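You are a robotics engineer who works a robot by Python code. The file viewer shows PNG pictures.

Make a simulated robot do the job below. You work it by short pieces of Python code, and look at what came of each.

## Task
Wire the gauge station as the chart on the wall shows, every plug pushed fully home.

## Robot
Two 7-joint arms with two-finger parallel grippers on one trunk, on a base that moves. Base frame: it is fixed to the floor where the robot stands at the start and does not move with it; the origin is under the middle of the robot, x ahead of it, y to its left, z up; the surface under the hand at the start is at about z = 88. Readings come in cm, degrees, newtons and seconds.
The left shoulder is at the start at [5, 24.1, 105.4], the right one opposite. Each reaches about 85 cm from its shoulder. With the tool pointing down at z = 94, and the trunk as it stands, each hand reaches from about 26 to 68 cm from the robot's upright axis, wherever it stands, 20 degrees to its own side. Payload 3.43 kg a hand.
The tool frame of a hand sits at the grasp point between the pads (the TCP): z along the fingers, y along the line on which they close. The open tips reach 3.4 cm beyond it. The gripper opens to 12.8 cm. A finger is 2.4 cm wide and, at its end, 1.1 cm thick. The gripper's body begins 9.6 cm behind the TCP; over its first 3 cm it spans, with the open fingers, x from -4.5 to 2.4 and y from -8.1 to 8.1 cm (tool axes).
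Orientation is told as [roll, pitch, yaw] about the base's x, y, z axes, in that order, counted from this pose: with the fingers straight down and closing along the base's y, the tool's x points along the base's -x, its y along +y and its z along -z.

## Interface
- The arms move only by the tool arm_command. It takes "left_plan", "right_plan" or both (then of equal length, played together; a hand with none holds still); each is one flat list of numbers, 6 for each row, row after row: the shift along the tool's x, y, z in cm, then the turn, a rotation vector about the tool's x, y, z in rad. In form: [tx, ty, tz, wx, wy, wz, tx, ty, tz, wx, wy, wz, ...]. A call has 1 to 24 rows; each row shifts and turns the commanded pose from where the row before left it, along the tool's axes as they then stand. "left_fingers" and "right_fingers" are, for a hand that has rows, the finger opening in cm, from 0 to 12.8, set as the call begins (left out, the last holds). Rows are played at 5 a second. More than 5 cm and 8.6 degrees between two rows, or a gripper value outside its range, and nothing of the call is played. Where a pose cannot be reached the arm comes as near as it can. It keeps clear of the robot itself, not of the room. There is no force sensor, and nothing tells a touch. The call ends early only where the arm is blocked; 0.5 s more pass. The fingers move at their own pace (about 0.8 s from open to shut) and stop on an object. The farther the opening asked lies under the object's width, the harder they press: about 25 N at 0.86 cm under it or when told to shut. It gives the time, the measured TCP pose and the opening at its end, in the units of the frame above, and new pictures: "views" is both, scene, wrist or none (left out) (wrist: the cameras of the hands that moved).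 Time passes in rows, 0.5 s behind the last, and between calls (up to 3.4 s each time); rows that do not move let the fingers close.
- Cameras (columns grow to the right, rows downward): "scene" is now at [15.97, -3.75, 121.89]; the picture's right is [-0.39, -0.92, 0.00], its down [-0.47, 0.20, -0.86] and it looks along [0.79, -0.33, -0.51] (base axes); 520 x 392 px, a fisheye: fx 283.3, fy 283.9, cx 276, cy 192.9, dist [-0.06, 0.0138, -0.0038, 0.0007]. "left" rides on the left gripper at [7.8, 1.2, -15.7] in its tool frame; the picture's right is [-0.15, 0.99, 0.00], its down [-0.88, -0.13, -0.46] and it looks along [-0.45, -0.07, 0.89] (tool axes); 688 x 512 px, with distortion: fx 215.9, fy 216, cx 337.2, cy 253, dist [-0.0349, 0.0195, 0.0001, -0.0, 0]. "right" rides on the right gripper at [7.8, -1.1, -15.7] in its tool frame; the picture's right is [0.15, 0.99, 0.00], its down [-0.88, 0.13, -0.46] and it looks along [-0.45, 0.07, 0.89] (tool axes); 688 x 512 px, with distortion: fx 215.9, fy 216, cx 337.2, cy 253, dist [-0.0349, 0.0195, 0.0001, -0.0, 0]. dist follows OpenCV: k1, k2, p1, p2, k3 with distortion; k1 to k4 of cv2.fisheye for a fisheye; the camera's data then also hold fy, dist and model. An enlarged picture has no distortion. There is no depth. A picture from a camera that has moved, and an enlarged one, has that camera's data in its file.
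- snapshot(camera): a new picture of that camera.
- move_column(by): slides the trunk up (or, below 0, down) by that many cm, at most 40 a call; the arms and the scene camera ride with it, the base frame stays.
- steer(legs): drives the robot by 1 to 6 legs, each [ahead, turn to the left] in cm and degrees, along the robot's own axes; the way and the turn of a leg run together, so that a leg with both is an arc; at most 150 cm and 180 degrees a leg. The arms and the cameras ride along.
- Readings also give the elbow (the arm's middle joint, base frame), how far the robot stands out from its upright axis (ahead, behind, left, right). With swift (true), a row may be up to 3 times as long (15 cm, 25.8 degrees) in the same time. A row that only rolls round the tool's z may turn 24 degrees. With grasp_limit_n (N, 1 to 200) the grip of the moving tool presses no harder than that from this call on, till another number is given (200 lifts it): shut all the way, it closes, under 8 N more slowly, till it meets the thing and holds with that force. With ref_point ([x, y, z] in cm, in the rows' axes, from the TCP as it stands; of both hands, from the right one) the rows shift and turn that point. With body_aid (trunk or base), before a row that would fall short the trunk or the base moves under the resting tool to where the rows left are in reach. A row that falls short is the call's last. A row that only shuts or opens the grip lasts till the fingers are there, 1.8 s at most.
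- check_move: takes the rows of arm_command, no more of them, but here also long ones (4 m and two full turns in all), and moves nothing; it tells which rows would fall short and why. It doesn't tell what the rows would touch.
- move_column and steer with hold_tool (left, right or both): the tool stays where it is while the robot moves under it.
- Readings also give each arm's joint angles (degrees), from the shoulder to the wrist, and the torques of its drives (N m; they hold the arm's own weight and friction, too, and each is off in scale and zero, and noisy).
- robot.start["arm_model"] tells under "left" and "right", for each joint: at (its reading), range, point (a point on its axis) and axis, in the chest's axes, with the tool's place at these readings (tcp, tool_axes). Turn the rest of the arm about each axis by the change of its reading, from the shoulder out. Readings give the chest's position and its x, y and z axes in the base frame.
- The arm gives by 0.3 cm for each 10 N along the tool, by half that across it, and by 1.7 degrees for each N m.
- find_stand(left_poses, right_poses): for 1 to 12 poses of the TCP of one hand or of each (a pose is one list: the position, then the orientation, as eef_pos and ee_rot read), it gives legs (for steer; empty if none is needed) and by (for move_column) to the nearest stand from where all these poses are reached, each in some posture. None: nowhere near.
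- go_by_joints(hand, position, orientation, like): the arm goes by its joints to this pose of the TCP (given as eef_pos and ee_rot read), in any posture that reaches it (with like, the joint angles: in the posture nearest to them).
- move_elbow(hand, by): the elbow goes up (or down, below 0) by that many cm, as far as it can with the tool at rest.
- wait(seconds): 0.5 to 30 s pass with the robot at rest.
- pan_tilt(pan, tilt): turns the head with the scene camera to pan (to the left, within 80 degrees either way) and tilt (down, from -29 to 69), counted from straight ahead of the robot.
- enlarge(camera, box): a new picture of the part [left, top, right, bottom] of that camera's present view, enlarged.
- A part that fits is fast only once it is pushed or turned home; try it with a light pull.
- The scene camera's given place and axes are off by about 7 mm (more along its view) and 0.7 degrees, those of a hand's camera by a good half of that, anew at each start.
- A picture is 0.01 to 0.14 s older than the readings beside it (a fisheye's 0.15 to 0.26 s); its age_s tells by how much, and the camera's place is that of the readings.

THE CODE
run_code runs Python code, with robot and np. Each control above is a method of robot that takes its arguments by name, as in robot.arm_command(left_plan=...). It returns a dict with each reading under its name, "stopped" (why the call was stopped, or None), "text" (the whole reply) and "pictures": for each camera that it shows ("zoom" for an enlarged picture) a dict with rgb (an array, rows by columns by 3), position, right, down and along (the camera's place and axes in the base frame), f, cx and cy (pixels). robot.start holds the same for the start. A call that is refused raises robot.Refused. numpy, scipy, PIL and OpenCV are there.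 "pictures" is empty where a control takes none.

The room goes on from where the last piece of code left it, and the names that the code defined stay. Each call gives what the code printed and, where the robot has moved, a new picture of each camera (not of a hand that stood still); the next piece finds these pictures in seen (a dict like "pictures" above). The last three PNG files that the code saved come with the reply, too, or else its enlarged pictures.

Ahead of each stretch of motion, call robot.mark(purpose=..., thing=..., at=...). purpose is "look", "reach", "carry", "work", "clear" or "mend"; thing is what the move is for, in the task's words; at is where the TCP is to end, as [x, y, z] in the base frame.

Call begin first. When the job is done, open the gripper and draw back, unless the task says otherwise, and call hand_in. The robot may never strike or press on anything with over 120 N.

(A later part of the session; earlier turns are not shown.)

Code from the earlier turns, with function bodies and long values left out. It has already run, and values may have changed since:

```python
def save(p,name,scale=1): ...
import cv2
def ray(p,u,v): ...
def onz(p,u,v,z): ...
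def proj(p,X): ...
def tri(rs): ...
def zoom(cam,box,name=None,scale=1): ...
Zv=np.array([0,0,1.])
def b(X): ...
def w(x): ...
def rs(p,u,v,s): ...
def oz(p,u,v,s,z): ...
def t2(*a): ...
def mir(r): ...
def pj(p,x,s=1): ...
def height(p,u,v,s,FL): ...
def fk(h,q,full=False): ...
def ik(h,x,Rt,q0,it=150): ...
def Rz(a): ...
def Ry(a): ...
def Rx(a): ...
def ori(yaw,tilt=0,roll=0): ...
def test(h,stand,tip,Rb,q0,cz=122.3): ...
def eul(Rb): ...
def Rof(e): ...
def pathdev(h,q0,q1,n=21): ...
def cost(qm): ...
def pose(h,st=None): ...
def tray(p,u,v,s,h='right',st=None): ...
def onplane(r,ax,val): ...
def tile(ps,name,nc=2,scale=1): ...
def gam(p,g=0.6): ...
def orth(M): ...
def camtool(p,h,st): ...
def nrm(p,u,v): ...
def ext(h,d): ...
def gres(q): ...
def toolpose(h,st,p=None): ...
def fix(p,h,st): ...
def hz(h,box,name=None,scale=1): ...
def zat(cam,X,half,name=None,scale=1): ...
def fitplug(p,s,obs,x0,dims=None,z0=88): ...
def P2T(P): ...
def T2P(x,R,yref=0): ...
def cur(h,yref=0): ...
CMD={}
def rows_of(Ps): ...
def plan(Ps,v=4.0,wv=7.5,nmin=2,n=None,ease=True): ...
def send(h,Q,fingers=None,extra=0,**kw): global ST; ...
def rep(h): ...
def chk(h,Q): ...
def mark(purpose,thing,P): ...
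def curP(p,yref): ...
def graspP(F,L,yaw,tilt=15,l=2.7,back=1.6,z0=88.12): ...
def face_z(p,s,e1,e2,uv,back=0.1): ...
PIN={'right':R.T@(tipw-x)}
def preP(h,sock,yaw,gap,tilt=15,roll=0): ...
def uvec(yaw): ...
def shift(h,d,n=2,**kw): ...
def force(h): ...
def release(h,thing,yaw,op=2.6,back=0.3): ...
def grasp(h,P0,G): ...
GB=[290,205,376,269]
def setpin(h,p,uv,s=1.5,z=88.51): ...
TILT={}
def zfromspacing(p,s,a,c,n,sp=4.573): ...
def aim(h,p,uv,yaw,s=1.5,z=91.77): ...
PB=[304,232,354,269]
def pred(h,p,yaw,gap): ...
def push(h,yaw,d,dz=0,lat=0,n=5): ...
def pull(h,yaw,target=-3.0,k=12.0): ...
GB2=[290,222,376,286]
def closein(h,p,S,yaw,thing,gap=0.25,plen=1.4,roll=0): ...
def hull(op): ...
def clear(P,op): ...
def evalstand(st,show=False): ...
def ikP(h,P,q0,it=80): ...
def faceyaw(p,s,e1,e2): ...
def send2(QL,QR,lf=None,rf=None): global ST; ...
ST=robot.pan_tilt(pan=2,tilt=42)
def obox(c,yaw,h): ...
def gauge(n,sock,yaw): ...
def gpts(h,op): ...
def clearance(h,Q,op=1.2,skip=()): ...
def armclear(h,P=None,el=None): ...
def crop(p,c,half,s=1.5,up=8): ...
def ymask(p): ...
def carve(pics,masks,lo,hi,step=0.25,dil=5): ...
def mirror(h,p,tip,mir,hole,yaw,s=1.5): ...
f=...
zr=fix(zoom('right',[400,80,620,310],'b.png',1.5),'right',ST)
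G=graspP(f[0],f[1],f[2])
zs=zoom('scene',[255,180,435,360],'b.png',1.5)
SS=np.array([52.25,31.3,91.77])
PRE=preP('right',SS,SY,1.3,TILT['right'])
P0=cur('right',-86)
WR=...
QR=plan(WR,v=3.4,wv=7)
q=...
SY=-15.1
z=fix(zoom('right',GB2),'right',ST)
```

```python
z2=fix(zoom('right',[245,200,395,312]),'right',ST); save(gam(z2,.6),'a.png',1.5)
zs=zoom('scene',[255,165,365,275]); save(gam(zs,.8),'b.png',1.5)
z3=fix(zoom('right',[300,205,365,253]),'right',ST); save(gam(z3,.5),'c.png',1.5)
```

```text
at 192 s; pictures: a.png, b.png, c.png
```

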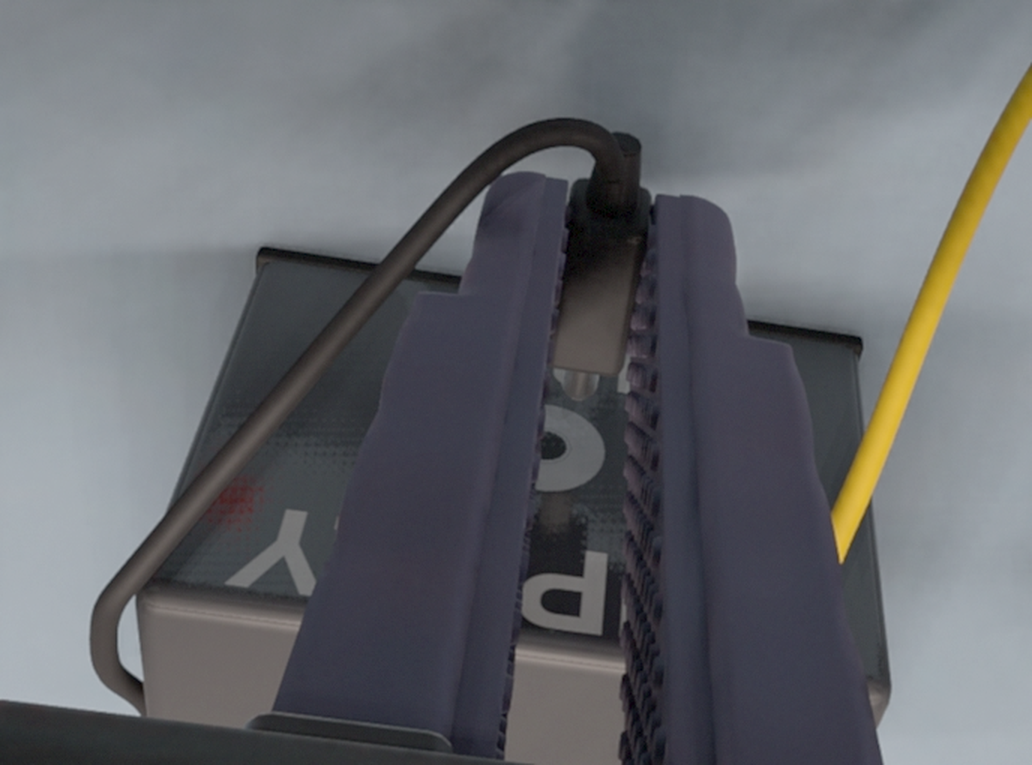

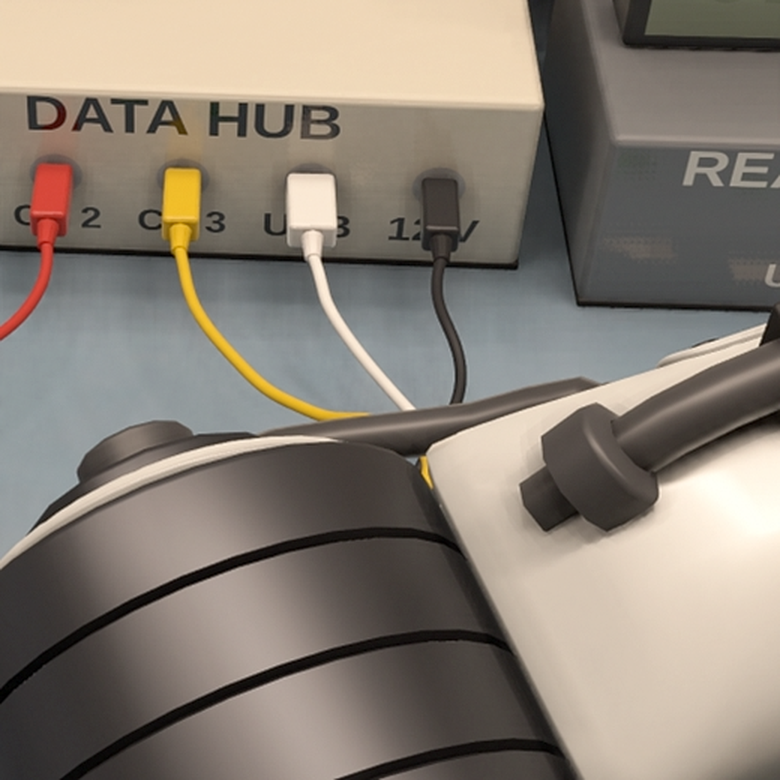

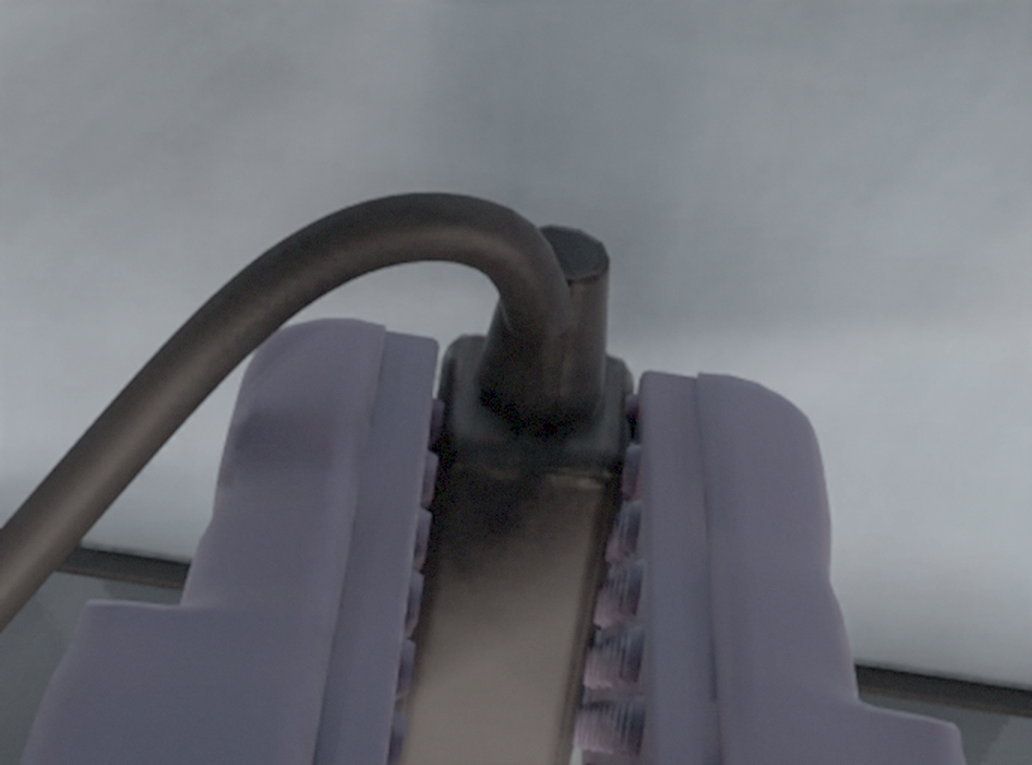

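```python
z=fix(zoom('right',GB2),'right',ST)
print('yaw',faceyaw(z2,1.5,(259,247),(861,338)),faceyaw(z,1.5,(0,180),(970,327)),face_z(z,1.5,(0,180),(970,327),(415,519)))
S=aim('right',z,(415,519),SY); pred('right',z,SY,1.0)
a=oz(z2,259,247,1.5,88);c=oz(z2,861,338,1.5,88);print('face mid',(a+c)/2,np.linalg.norm(a-c))
save(crop(z,(450,520),75,up=5),'b.png')
```

```text
yaw -15.77631056694634 -15.801655747867875 [52.29 31.27 91.78]
socket [52.29 31.27 91.77] pin [51.39 31.89 91.68] gap 1.03 lat -0.36 dz 0.09 pose [ 48.73  32.6   91.68 -15.36  15.04  -0.13]
pin px [[468.46 436.99]] arrives [[455.61 515.34]]
face mid [52.22 31.23 88.  ] 10.872214545223423
origin 337.5 406.5 px per unit 3.3333333333333335
at 196 s; pictures: b.png
```

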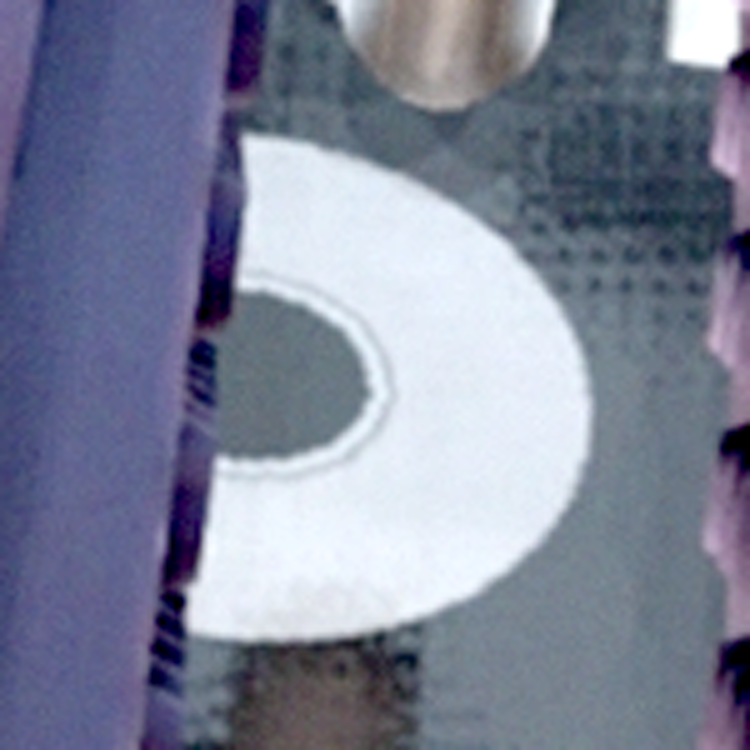

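```python
SY=-15.7
Sm=mirror('right',z,(468,438),(438,580),(412.5,519.3),SY)
S=aim('right',z,(412.5,519.3),SY)
St=0.7*Sm+0.3*S
z=closein('right',z,St,SY,'black cable plug into SUPPLY',gap=0.2,plen=1.0)
save(crop(z,pj(z,z['tool'][0]+z['tool'][1]@PIN['right'],1.5)[0]+[0,20],60,up=6.5),'b.png')
```

```text
mirror: gap 0.94 lat -0.35 dz 0.18 res [4.44 0.8 ] d0 [-0.46  1.01] S [52.2  31.29 91.86]
socket [52.29 31.24 91.77] pin [51.39 31.89 91.68] gap 1.04 lat -0.37 dz 0.09 pose [ 48.73  32.6   91.68 -15.36  15.04  -0.13]
right t 197.0 at [ 49.21  32.18  91.81 -15.7   14.9    0.39] err [-0.17  0.11 -0.02  0.   -0.14  0.39] open 1.09 q [92.6, 14.5, -100.1, 122.5, 74.6, -88.9, 125.5] elbow [ 50.33   5.07 122.91]
pin px [[515.81 548.1 ]] arrives [[511.13 575.88]]
pose [ 49.29  32.15  91.9  -15.77  14.78   0.35] target [ 49.38  32.07  91.83 -15.7   15.04   0.  ]
origin 424.5 477.0 px per unit 4.333333333333333
at 197 s; pictures: scene, right, a.png, b.png
```

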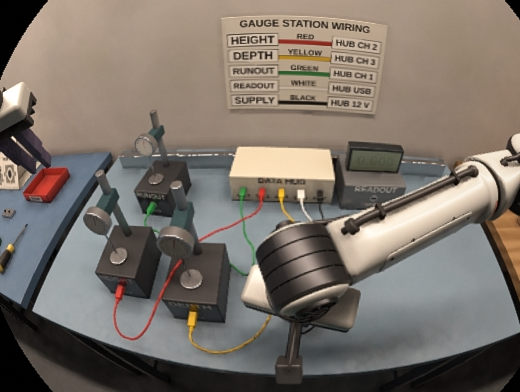

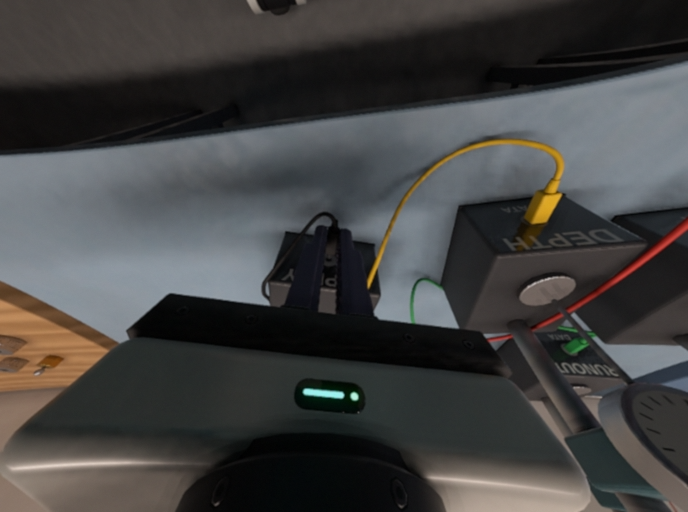

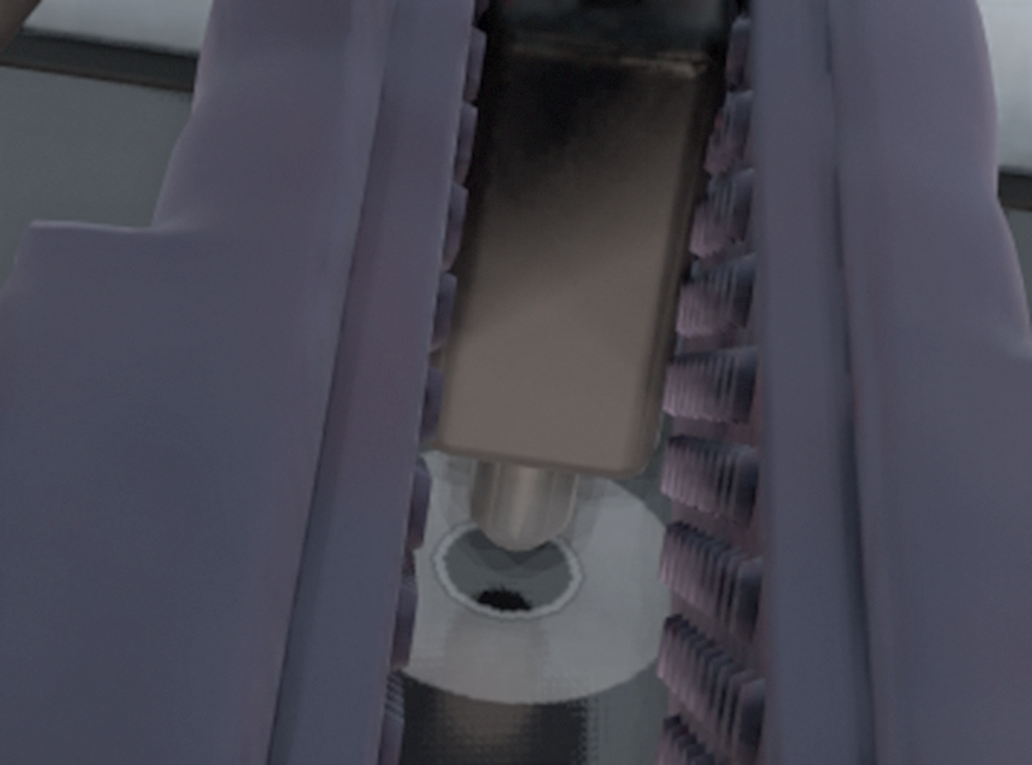

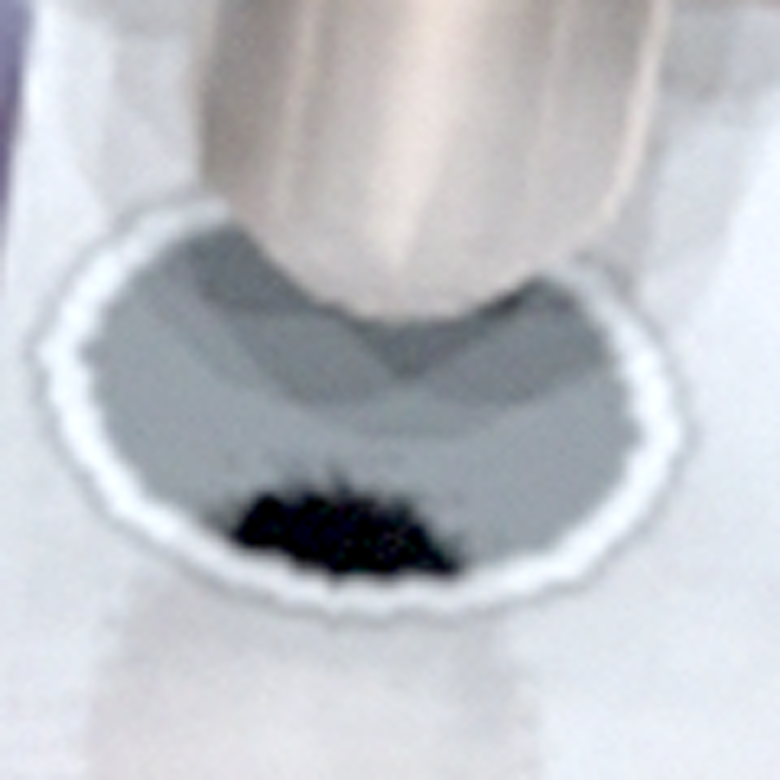

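```python
print(force('right'))
push('right',SY,2.15,dz=0.0,lat=-0.02)
z=fix(zoom('right',PB),'right',ST); save(gam(z,.7),'a.png',1.5)
```

```text
[ 0.52 -0.27  0.15]
right t 198.4 at [ 50.43  31.69  91.87 -15.5   14.     0.39] err [-1.02  0.22  0.04  0.2  -1.04  0.39] open 1.09 q [92.4, 16.4, -99.9, 120.5, 75.2, -87.7, 121.6] elbow [ 49.97   4.1  122.98]
force [10.7  -2.46  2.72]
at 198 s; pictures: scene, right, a.png
```

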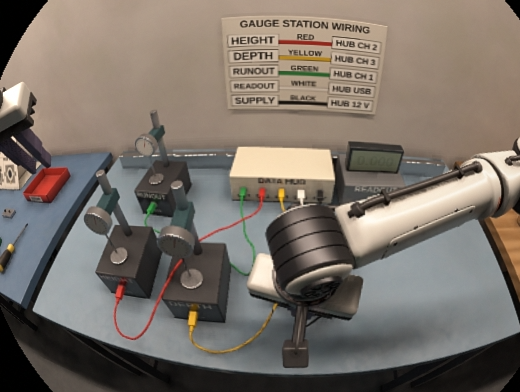

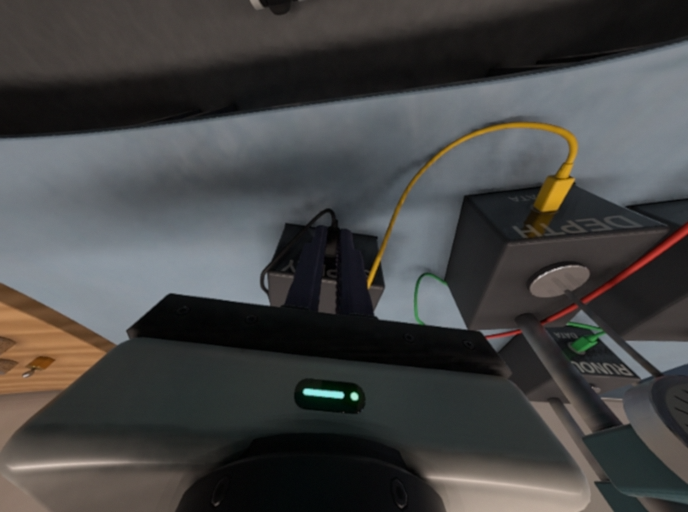

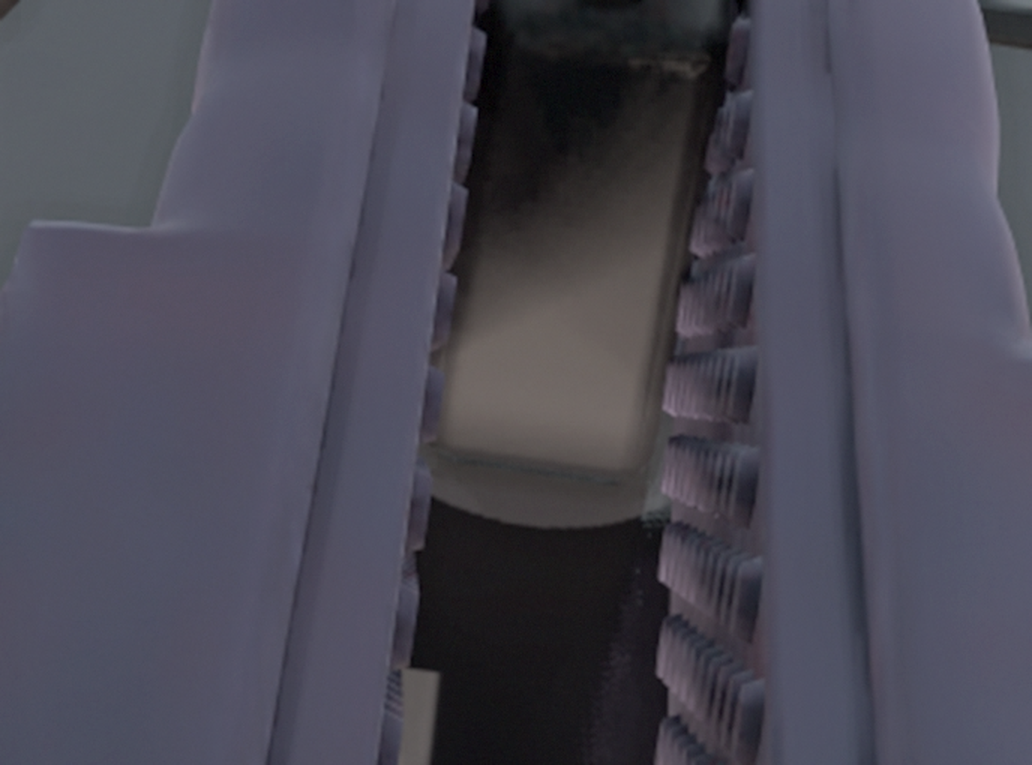

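```python
pull('right',SY,target=-3.2,k=10.3)
z=fix(zoom('right',PB),'right',ST); save(gam(z,.7),'a.png',1.5)
```

```text
right t 199.1 at [ 50.36  31.81  91.82 -15.71  15.7    0.67] err [ 0.24 -0.03 -0.02 -0.01  0.66  0.67] open 1.09 q [92.4, 15.5, -100.2, 121.7, 73.5, -88.7, 124.1] elbow [ 50.19   4.53 122.95]
force [-3.85 -0.99 -0.98]
at 199 s; pictures: scene, a.png
```

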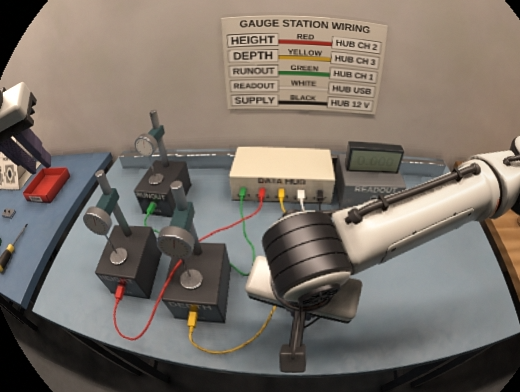

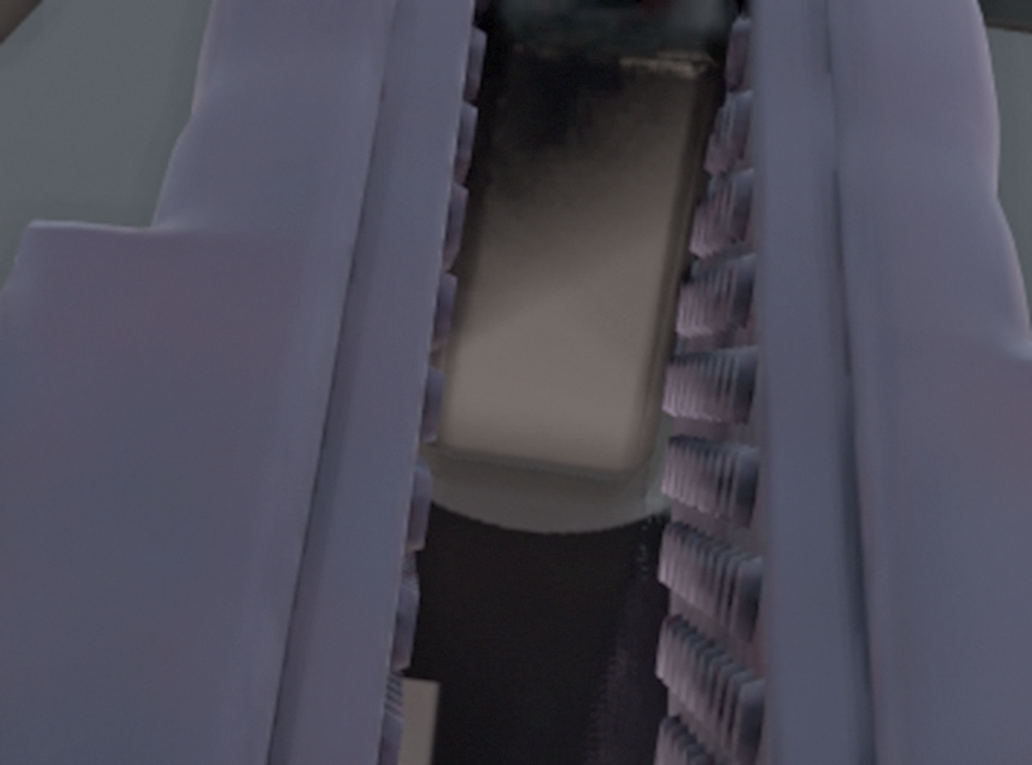

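```python
release('right','black cable plug',SY,2.4,0.3)
G=graspP(76.1,-11.05,-86); A=G.copy(); A[2]+=3.7
P0=CMD['right'].copy()
WR=[P0,P0+np.r_[-0.4,0.1,5,0,0,0],[53,26,102,-24,15,0],[64,8,102,-58,15,0],[74,-7.5,97,-82,15,0],A]
QR=plan(WR,v=3.9,wv=7.3); chk('right',QR); clearance('right',QR[1:],3.2)
q=np.array(ST['right_joint angles'])
for P in list(QR[::3])+[G]:
    q,e,mg,el=ikP('right',P,q); print(np.round(P),np.round(q),round(e,3),round(mg,1),np.round(el))
z=fix(zoom('right',[255,195,405,307]),'right',ST); save(gam(z,.6),'a.png',1.5)
```

```text
right t 200.0 at [ 50.22  31.68  91.9  -15.74  15.2    0.58] err [-0.19 -0.08  0.07 -0.04  0.16  0.58] open 2.36 q [92.4, 15.8, -100.2, 121.7, 73.8, -88.6, 123.7] elbow [ 50.22   4.35 122.74]
17 rows: every row is in reach
  clear sup (1.0, [50.0, 32.0, 94.0, -16.0, 15.0, 0.0])
[ 50.  32.  92. -16.  15.   0.] [  96.   14. -104.  121.   76.  -84.  124.] 0.0 23.2 [ 50.   5. 125.]
[ 51.  29. 100. -19.  15.   0.] [ 113.   19. -102.  122.   93.  -83.  121.] 0.0 21.9 [ 47.   3. 134.]
[ 57.  20. 102. -35.  15.   0.] [ 114.   35. -105.  119.   94.  -87.  117.] 0.0 25.4 [ 44.  -5. 133.]
[ 63.  10. 102. -54.  15.   0.] [ 112.   44. -107.  106.   91.  -91.  115.] 0.0 24.1 [ 42.  -9. 130.]
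[ 69.   1. 101. -70.  15.   0.] [ 106.   46. -105.   86.   87.  -92.  109.] 0.0 22.9 [ 42. -10. 128.]
[ 74.  -8.  96. -83.  15.   0.] [  95.   41. -100.   58.   82.  -89.  100.] 0.0 25.8 [ 44.  -8. 124.]
[ 76. -11.  88. -86.  15.   0.] [ 83.  35. -92.  42.  76. -82.  95.] 0.0 32.5 [ 46.  -5. 119.]
at 200 s; pictures: scene, right, a.png
```

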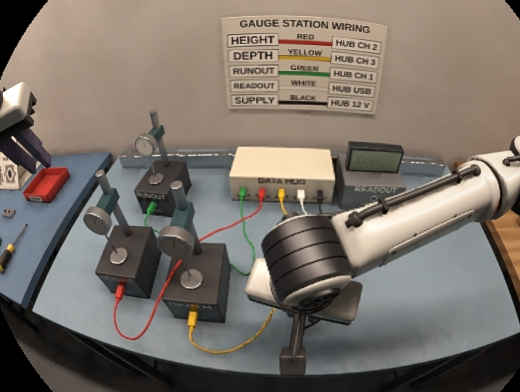

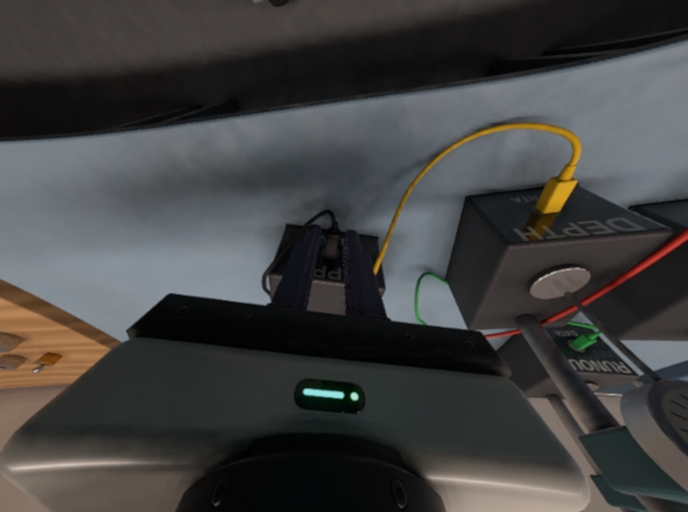

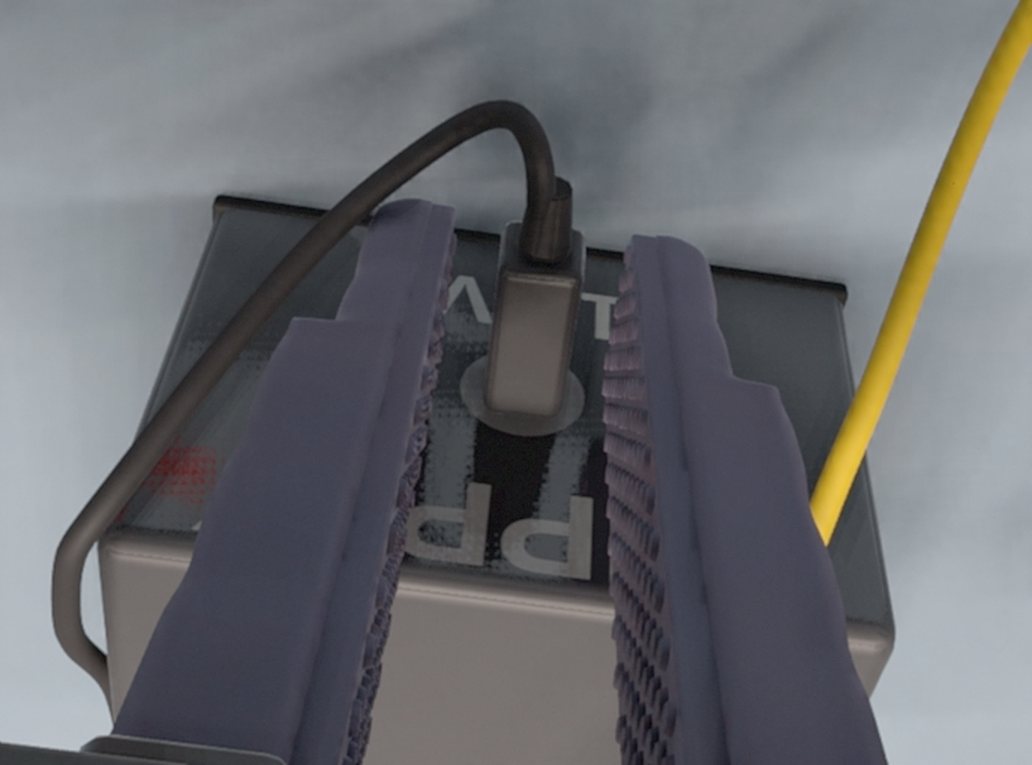

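```python
WR=[P0,P0+np.r_[-0.15,0.05,5.5,0,0,0],[53,26,102.5,-24,15,0],[64,8,102.5,-58,15,0],[74,-7.5,97,-82,15,0],A]
QR=plan(WR,v=3.9,wv=7.3); clearance('right',QR[1:],3.2)
mark('reach','white cable free plug',G)
send('right',QR,fingers=3.2)
z=zat('right',[76.1,-11,88.5],35,None); save(z,'a.png',1.5)
zs=zoom('scene',[255,165,435,345]); save(gam(zs,.8),'b.png',1.5)
```

```text
clear sup (0.8, [50.0, 32.0, 94.0, -16.0, 15.0, 0.0])
right t 203.9 at [ 75.64 -10.95  91.96 -86.2   14.6    0.  ] err [-0.44 -0.15 -0.16 -0.2  -0.4   0.  ] open 3.18 q [88.2, 38.1, -96.1, 46.0, 79.4, -85.1, 96.0] elbow [ 45.37  -6.84 121.22]
at 204 s; pictures: scene, right, a.png, b.png
```

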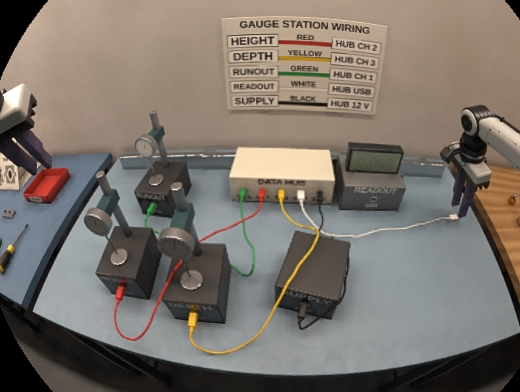

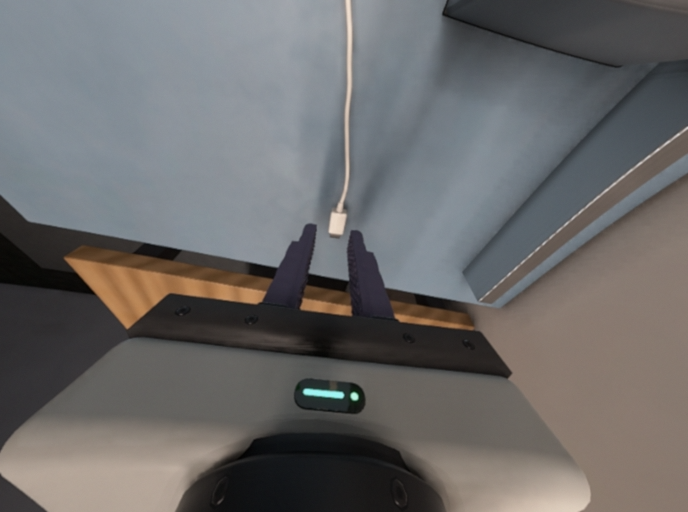

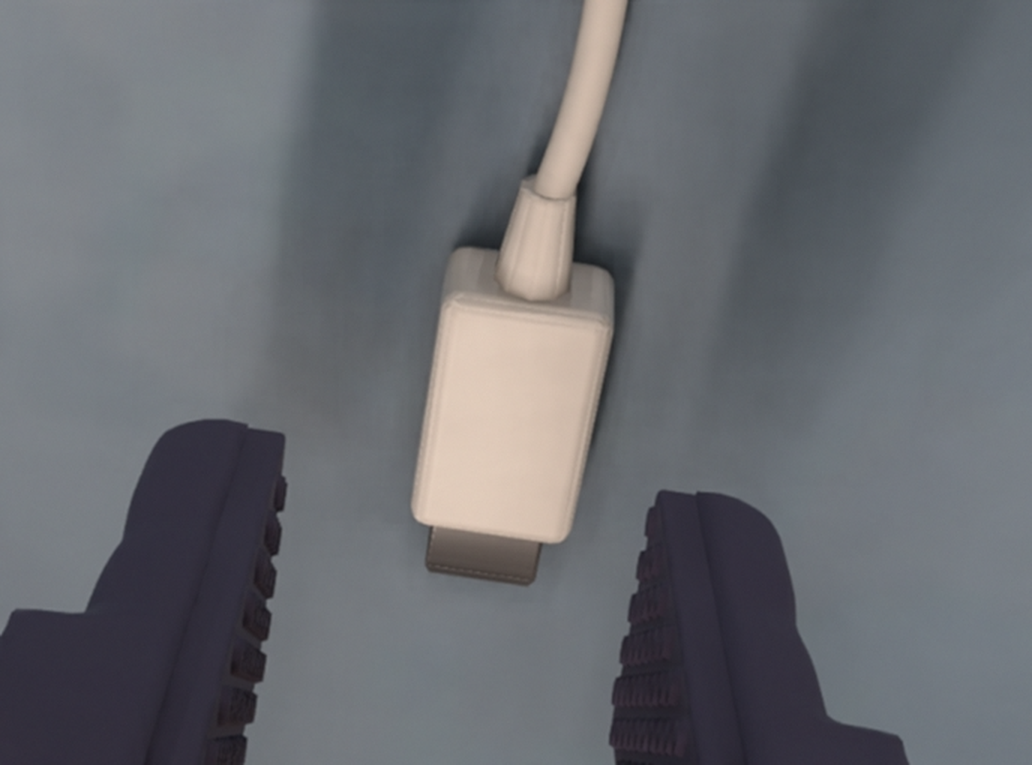

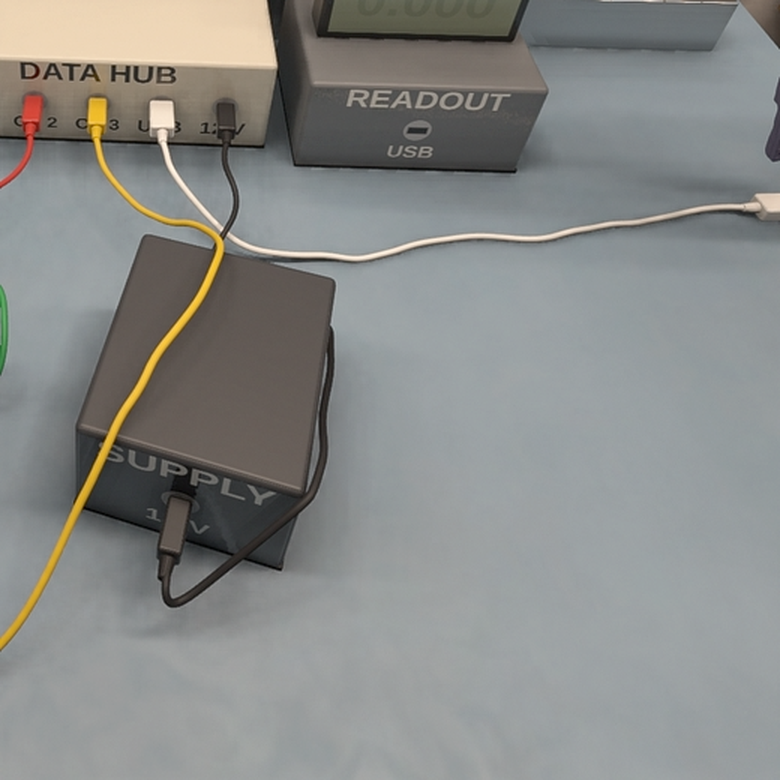

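```python
f,res=fitplug(z,1.5,[(1,-1,1,(411,518)),(1,1,1,(568,546)),(-1,-1,1,(443,297)),(-1,1,1,(612,321)),(-1,-1,0,(453,245)),(-1,1,0,(614,270)),('pin',(479,578)),('rel',(551,187))],[76.1,-11,-86,2.7,1.6,1,1.0]);print(f,res)
if res<8 and abs(f[0]-76.1)<.8 and abs(f[1]+11)<.8:
    G=graspP(f[0],f[1],f[2]); print(G); mark('reach','white cable free plug',G)
    grasp('right',curP(z,-86),G)
    z=fix(zoom('right',GB),'right',ST); save(gam(z,.8),'a.png',1.5)
```

```text
[ 76.11 -11.13 -86.37   2.69   1.63   0.99   0.99] 3.5
[ 76.1  -10.88  88.42 -86.37  15.     0.  ]
right t 205.1 at [ 76.09 -10.97  88.35 -86.27  15.2    0.1 ] err [-0.01 -0.09 -0.07  0.1   0.2   0.1 ] open 3.18 q [86.2, 35.5, -100.3, 42.0, 81.8, -80.4, 95.7] elbow [ 46.26  -5.31 119.7 ]
right t 205.8 at [ 76.1  -10.96  88.34 -86.27  15.2    0.1 ] err [ 0.   -0.07 -0.08  0.1   0.2   0.1 ] open 1.58 q [86.2, 35.5, -100.2, 42.0, 81.8, -80.4, 95.7] elbow [ 46.26  -5.31 119.7 ]
at 206 s; pictures: scene, right, a.png
```

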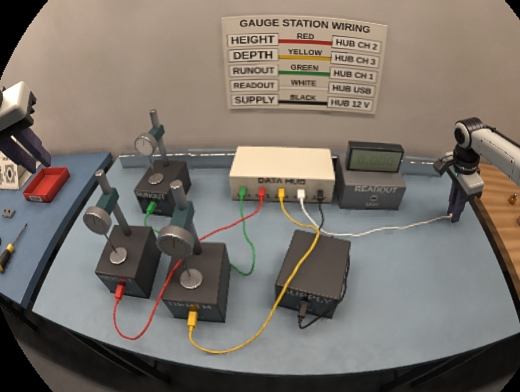

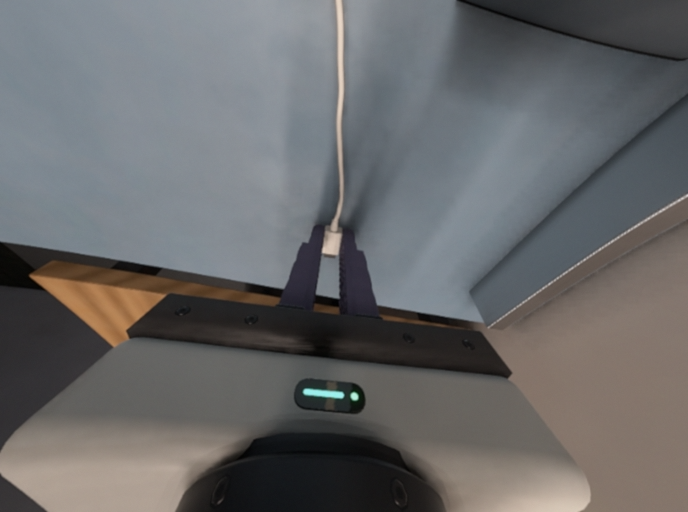

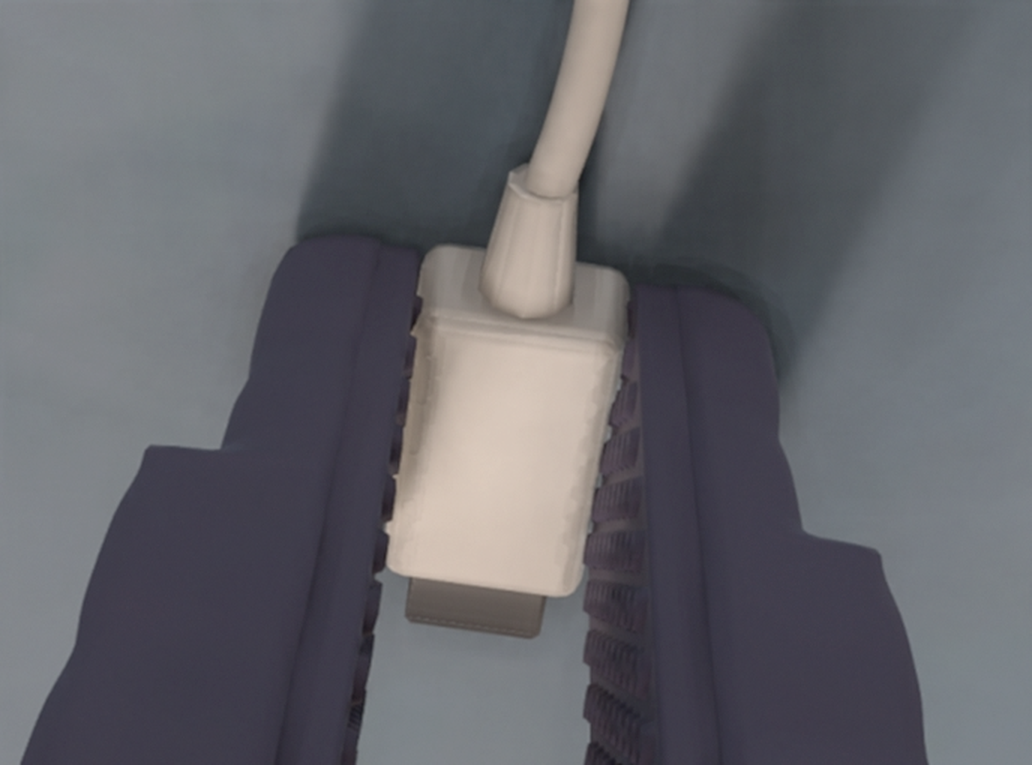

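```python
x,R=z['tool']; e1=oz(z,405,621,1.5,88.72); e2=oz(z,540,639,1.5,88.72); print(e1,e2,np.linalg.norm(e1-e2))
PIN['right']=R.T@((e1+e2)/2-0.22*Zv-x); TILT['right']=curP(z,0)[4]; print(PIN['right'],TILT['right'],curP(z,-86))
TOPE=[R.T@(e1-x),R.T@(e2-x)]
RS=np.array([79.35,13.35,91.77]); RY=-0.7
PRE=preP('right',RS,RY,1.3,TILT['right']); print(PRE)
P0=cur('right',-86)
WR=[P0,P0+np.r_[-1,0.6,3.2,3,0,0],[69.5,-5,95,-62,15,0],[66,3,96,-34,15,0],[68,10.5,95.5,-9,15,0],PRE+np.r_[-2.2,-0.1,0.8,0,0,0],PRE]
QR=plan(WR,v=3.2,wv=7.3); chk('right',QR); clearance('right',QR,1.6)
q=np.array(ST['right_joint angles'])
for P in list(QR[::3])+[PRE]:
    q,e,mg,el=ikP('right',P,q); print(np.round(P),np.round(q),round(e,3),round(mg,1),np.round(el))
mark('carry','white cable plug to READOUT',PRE)
send('right',QR); print(force('right'))
z=fix(zoom('right',GB2),'right',ST); save(gam(z,.7),'a.png',1.5)
```

```text
[ 75.73 -13.33  88.72] [ 76.91 -13.25  88.72] 1.1812266541557888
[-2.27  0.02  3.91] 15.135269711675008 [ 76.15 -10.97  88.4  -86.33  15.14   0.1 ]
[75.72 13.37 91.67 -0.7  15.14  0.  ]
16 rows: every row is in reach
  clear ro (2.6, [76.0, 13.0, 92.0, -1.0, 15.0, 0.0])
[ 76. -11.  88. -86.  15.   0.] [ 83.  35. -92.  41.  76. -82.  95.] 0.0 32.6 [ 46.  -5. 119.]
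[ 72.  -8.  94. -74.  15.   0.] [ 90.  48. -95.  70.  77. -87.  97.] 0.0 27.8 [ 42. -11. 122.]
[ 68.  -3.  95. -53.  15.   0.] [ 94.  56. -96.  93.  77. -87.  92.] 0.0 28.0 [ 39. -14. 123.]
[ 66.   4.  96. -32.  15.   0.] [ 94.  56. -96. 104.  77. -85.  82.] 0.0 30.1 [ 39. -14. 123.]
[ 68.  10.  96. -11.  15.   0.] [ 92.  50. -94. 103.  77. -81.  66.] 0.0 33.8 [ 41. -12. 123.]
[75. 13. 92. -1. 15.  0.] [ 86.  38. -91.  83.  76. -76.  48.] 0.0 39.1 [ 45.  -7. 120.]
[76. 13. 92. -1. 15.  0.] [ 84.  36. -89.  80.  75. -76.  46.] 0.0 38.9 [ 46.  -6. 120.]
right t 209.5 at [75.75 13.33 91.9  -0.7  15.4   0.  ] err [ 0.02 -0.04  0.23  0.    0.26  0.  ] open 1.59 q [89.3, 36.4, -97.3, 80.1, 79.5, -71.5, 47.6] elbow [ 45.52  -5.82 121.77]
[ 1.02 -0.18  0.28]
at 209 s; pictures: scene, right, a.png
```

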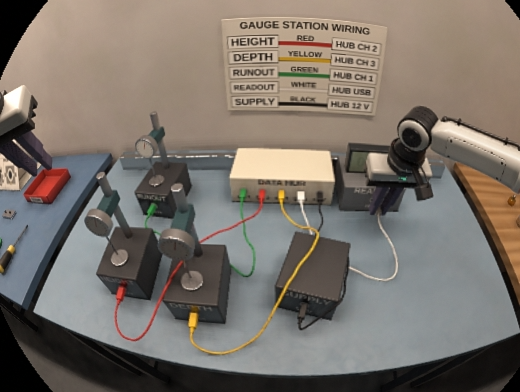

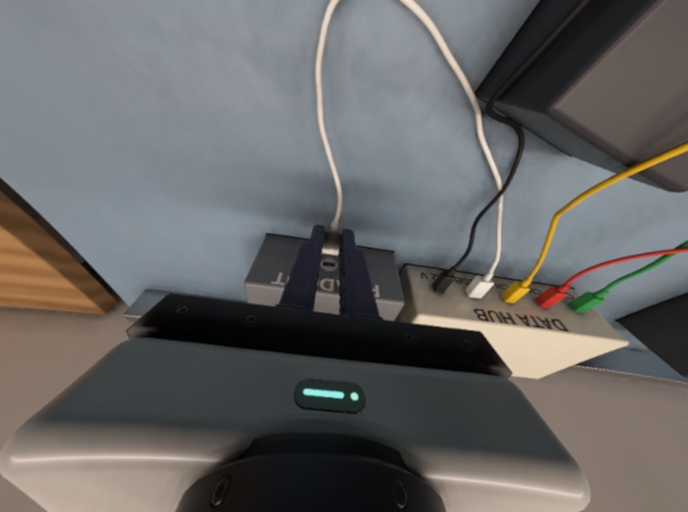

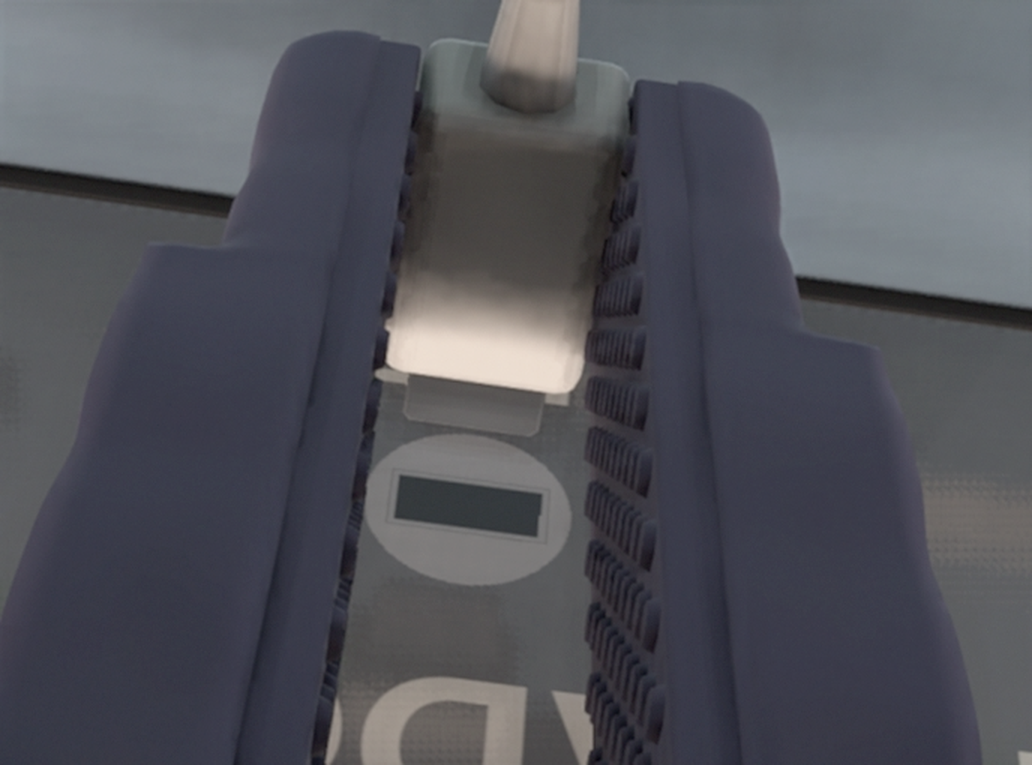

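```python
print('yaw',faceyaw(z,1.5,(0,162),(1030,308)),face_z(z,1.5,(0,162),(1030,308),(468,505.5)))
for uv in [(399,474),(542,493),(538,537),(393,518)]: print(face_z(z,1.5,(0,162),(1030,308),uv))
S=aim('right',z,(468,505.5),RY)
x,R=z['tool']; print([pj(z,x+R@e,1.5) for e in TOPE])
im=z['rgb'][250:480,220:410].astype(float); lo,hi=np.percentile(im[140:200,30:150],[1,99]); save(cv2.resize((np.clip((im-lo)/(hi-lo)*.7+.15,0,1)*255).astype(np.uint8),None,fx=3,fy=3,interpolation=cv2.INTER_CUBIC),'b.png')
```

```text
yaw -0.5805664506758506 [79.64 13.51 91.84]
[79.63 12.85 91.55]
[79.65 14.19 91.55]
[79.65 14.18 92.12]
[79.63 12.85 92.12]
socket [79.71 13.52 91.77] pin [78.2  13.44 92.08] gap 1.50 lat 0.10 dz -0.31 pose [75.87 13.45 91.97 -0.75 15.41  0.03]
[array([[405.37, 417.97]]), array([[540.56, 435.99]])]
at 209 s; pictures: b.png
```

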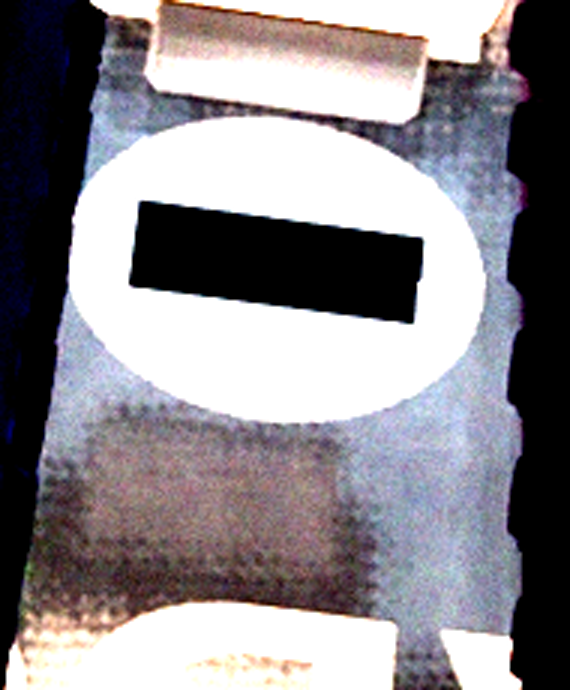

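```python
RY=-0.6
z=closein('right',z,np.array([79.48,13.52,92.02]),RY,'white cable plug into READOUT',gap=0.25,plen=1.0)
save(crop(z,pj(z,z['tool'][0]+z['tool'][1]@PIN['right'],1.5)[0]+[0,50],115,up=4),'b.png')
```

```text
right t 210.2 at [76.84 13.47 91.78 -0.75 15.4   0.19] err [-0.07 -0.05 -0.14 -0.15  0.26  0.19] open 1.59 q [89.0, 34.7, -96.9, 76.4, 80.1, -71.5, 45.6] elbow [ 46.14  -4.96 121.61]
pin px [[526.86 501.01]] arrives [[521.06 536.28]]
pose [76.91 13.52 91.81 -0.87 15.31  0.11] target [76.9  13.53 91.92 -0.6  15.14  0.  ]
origin 354.0 378.0 px per unit 2.6666666666666665
at 210 s; pictures: scene, right, a.png, b.png
```

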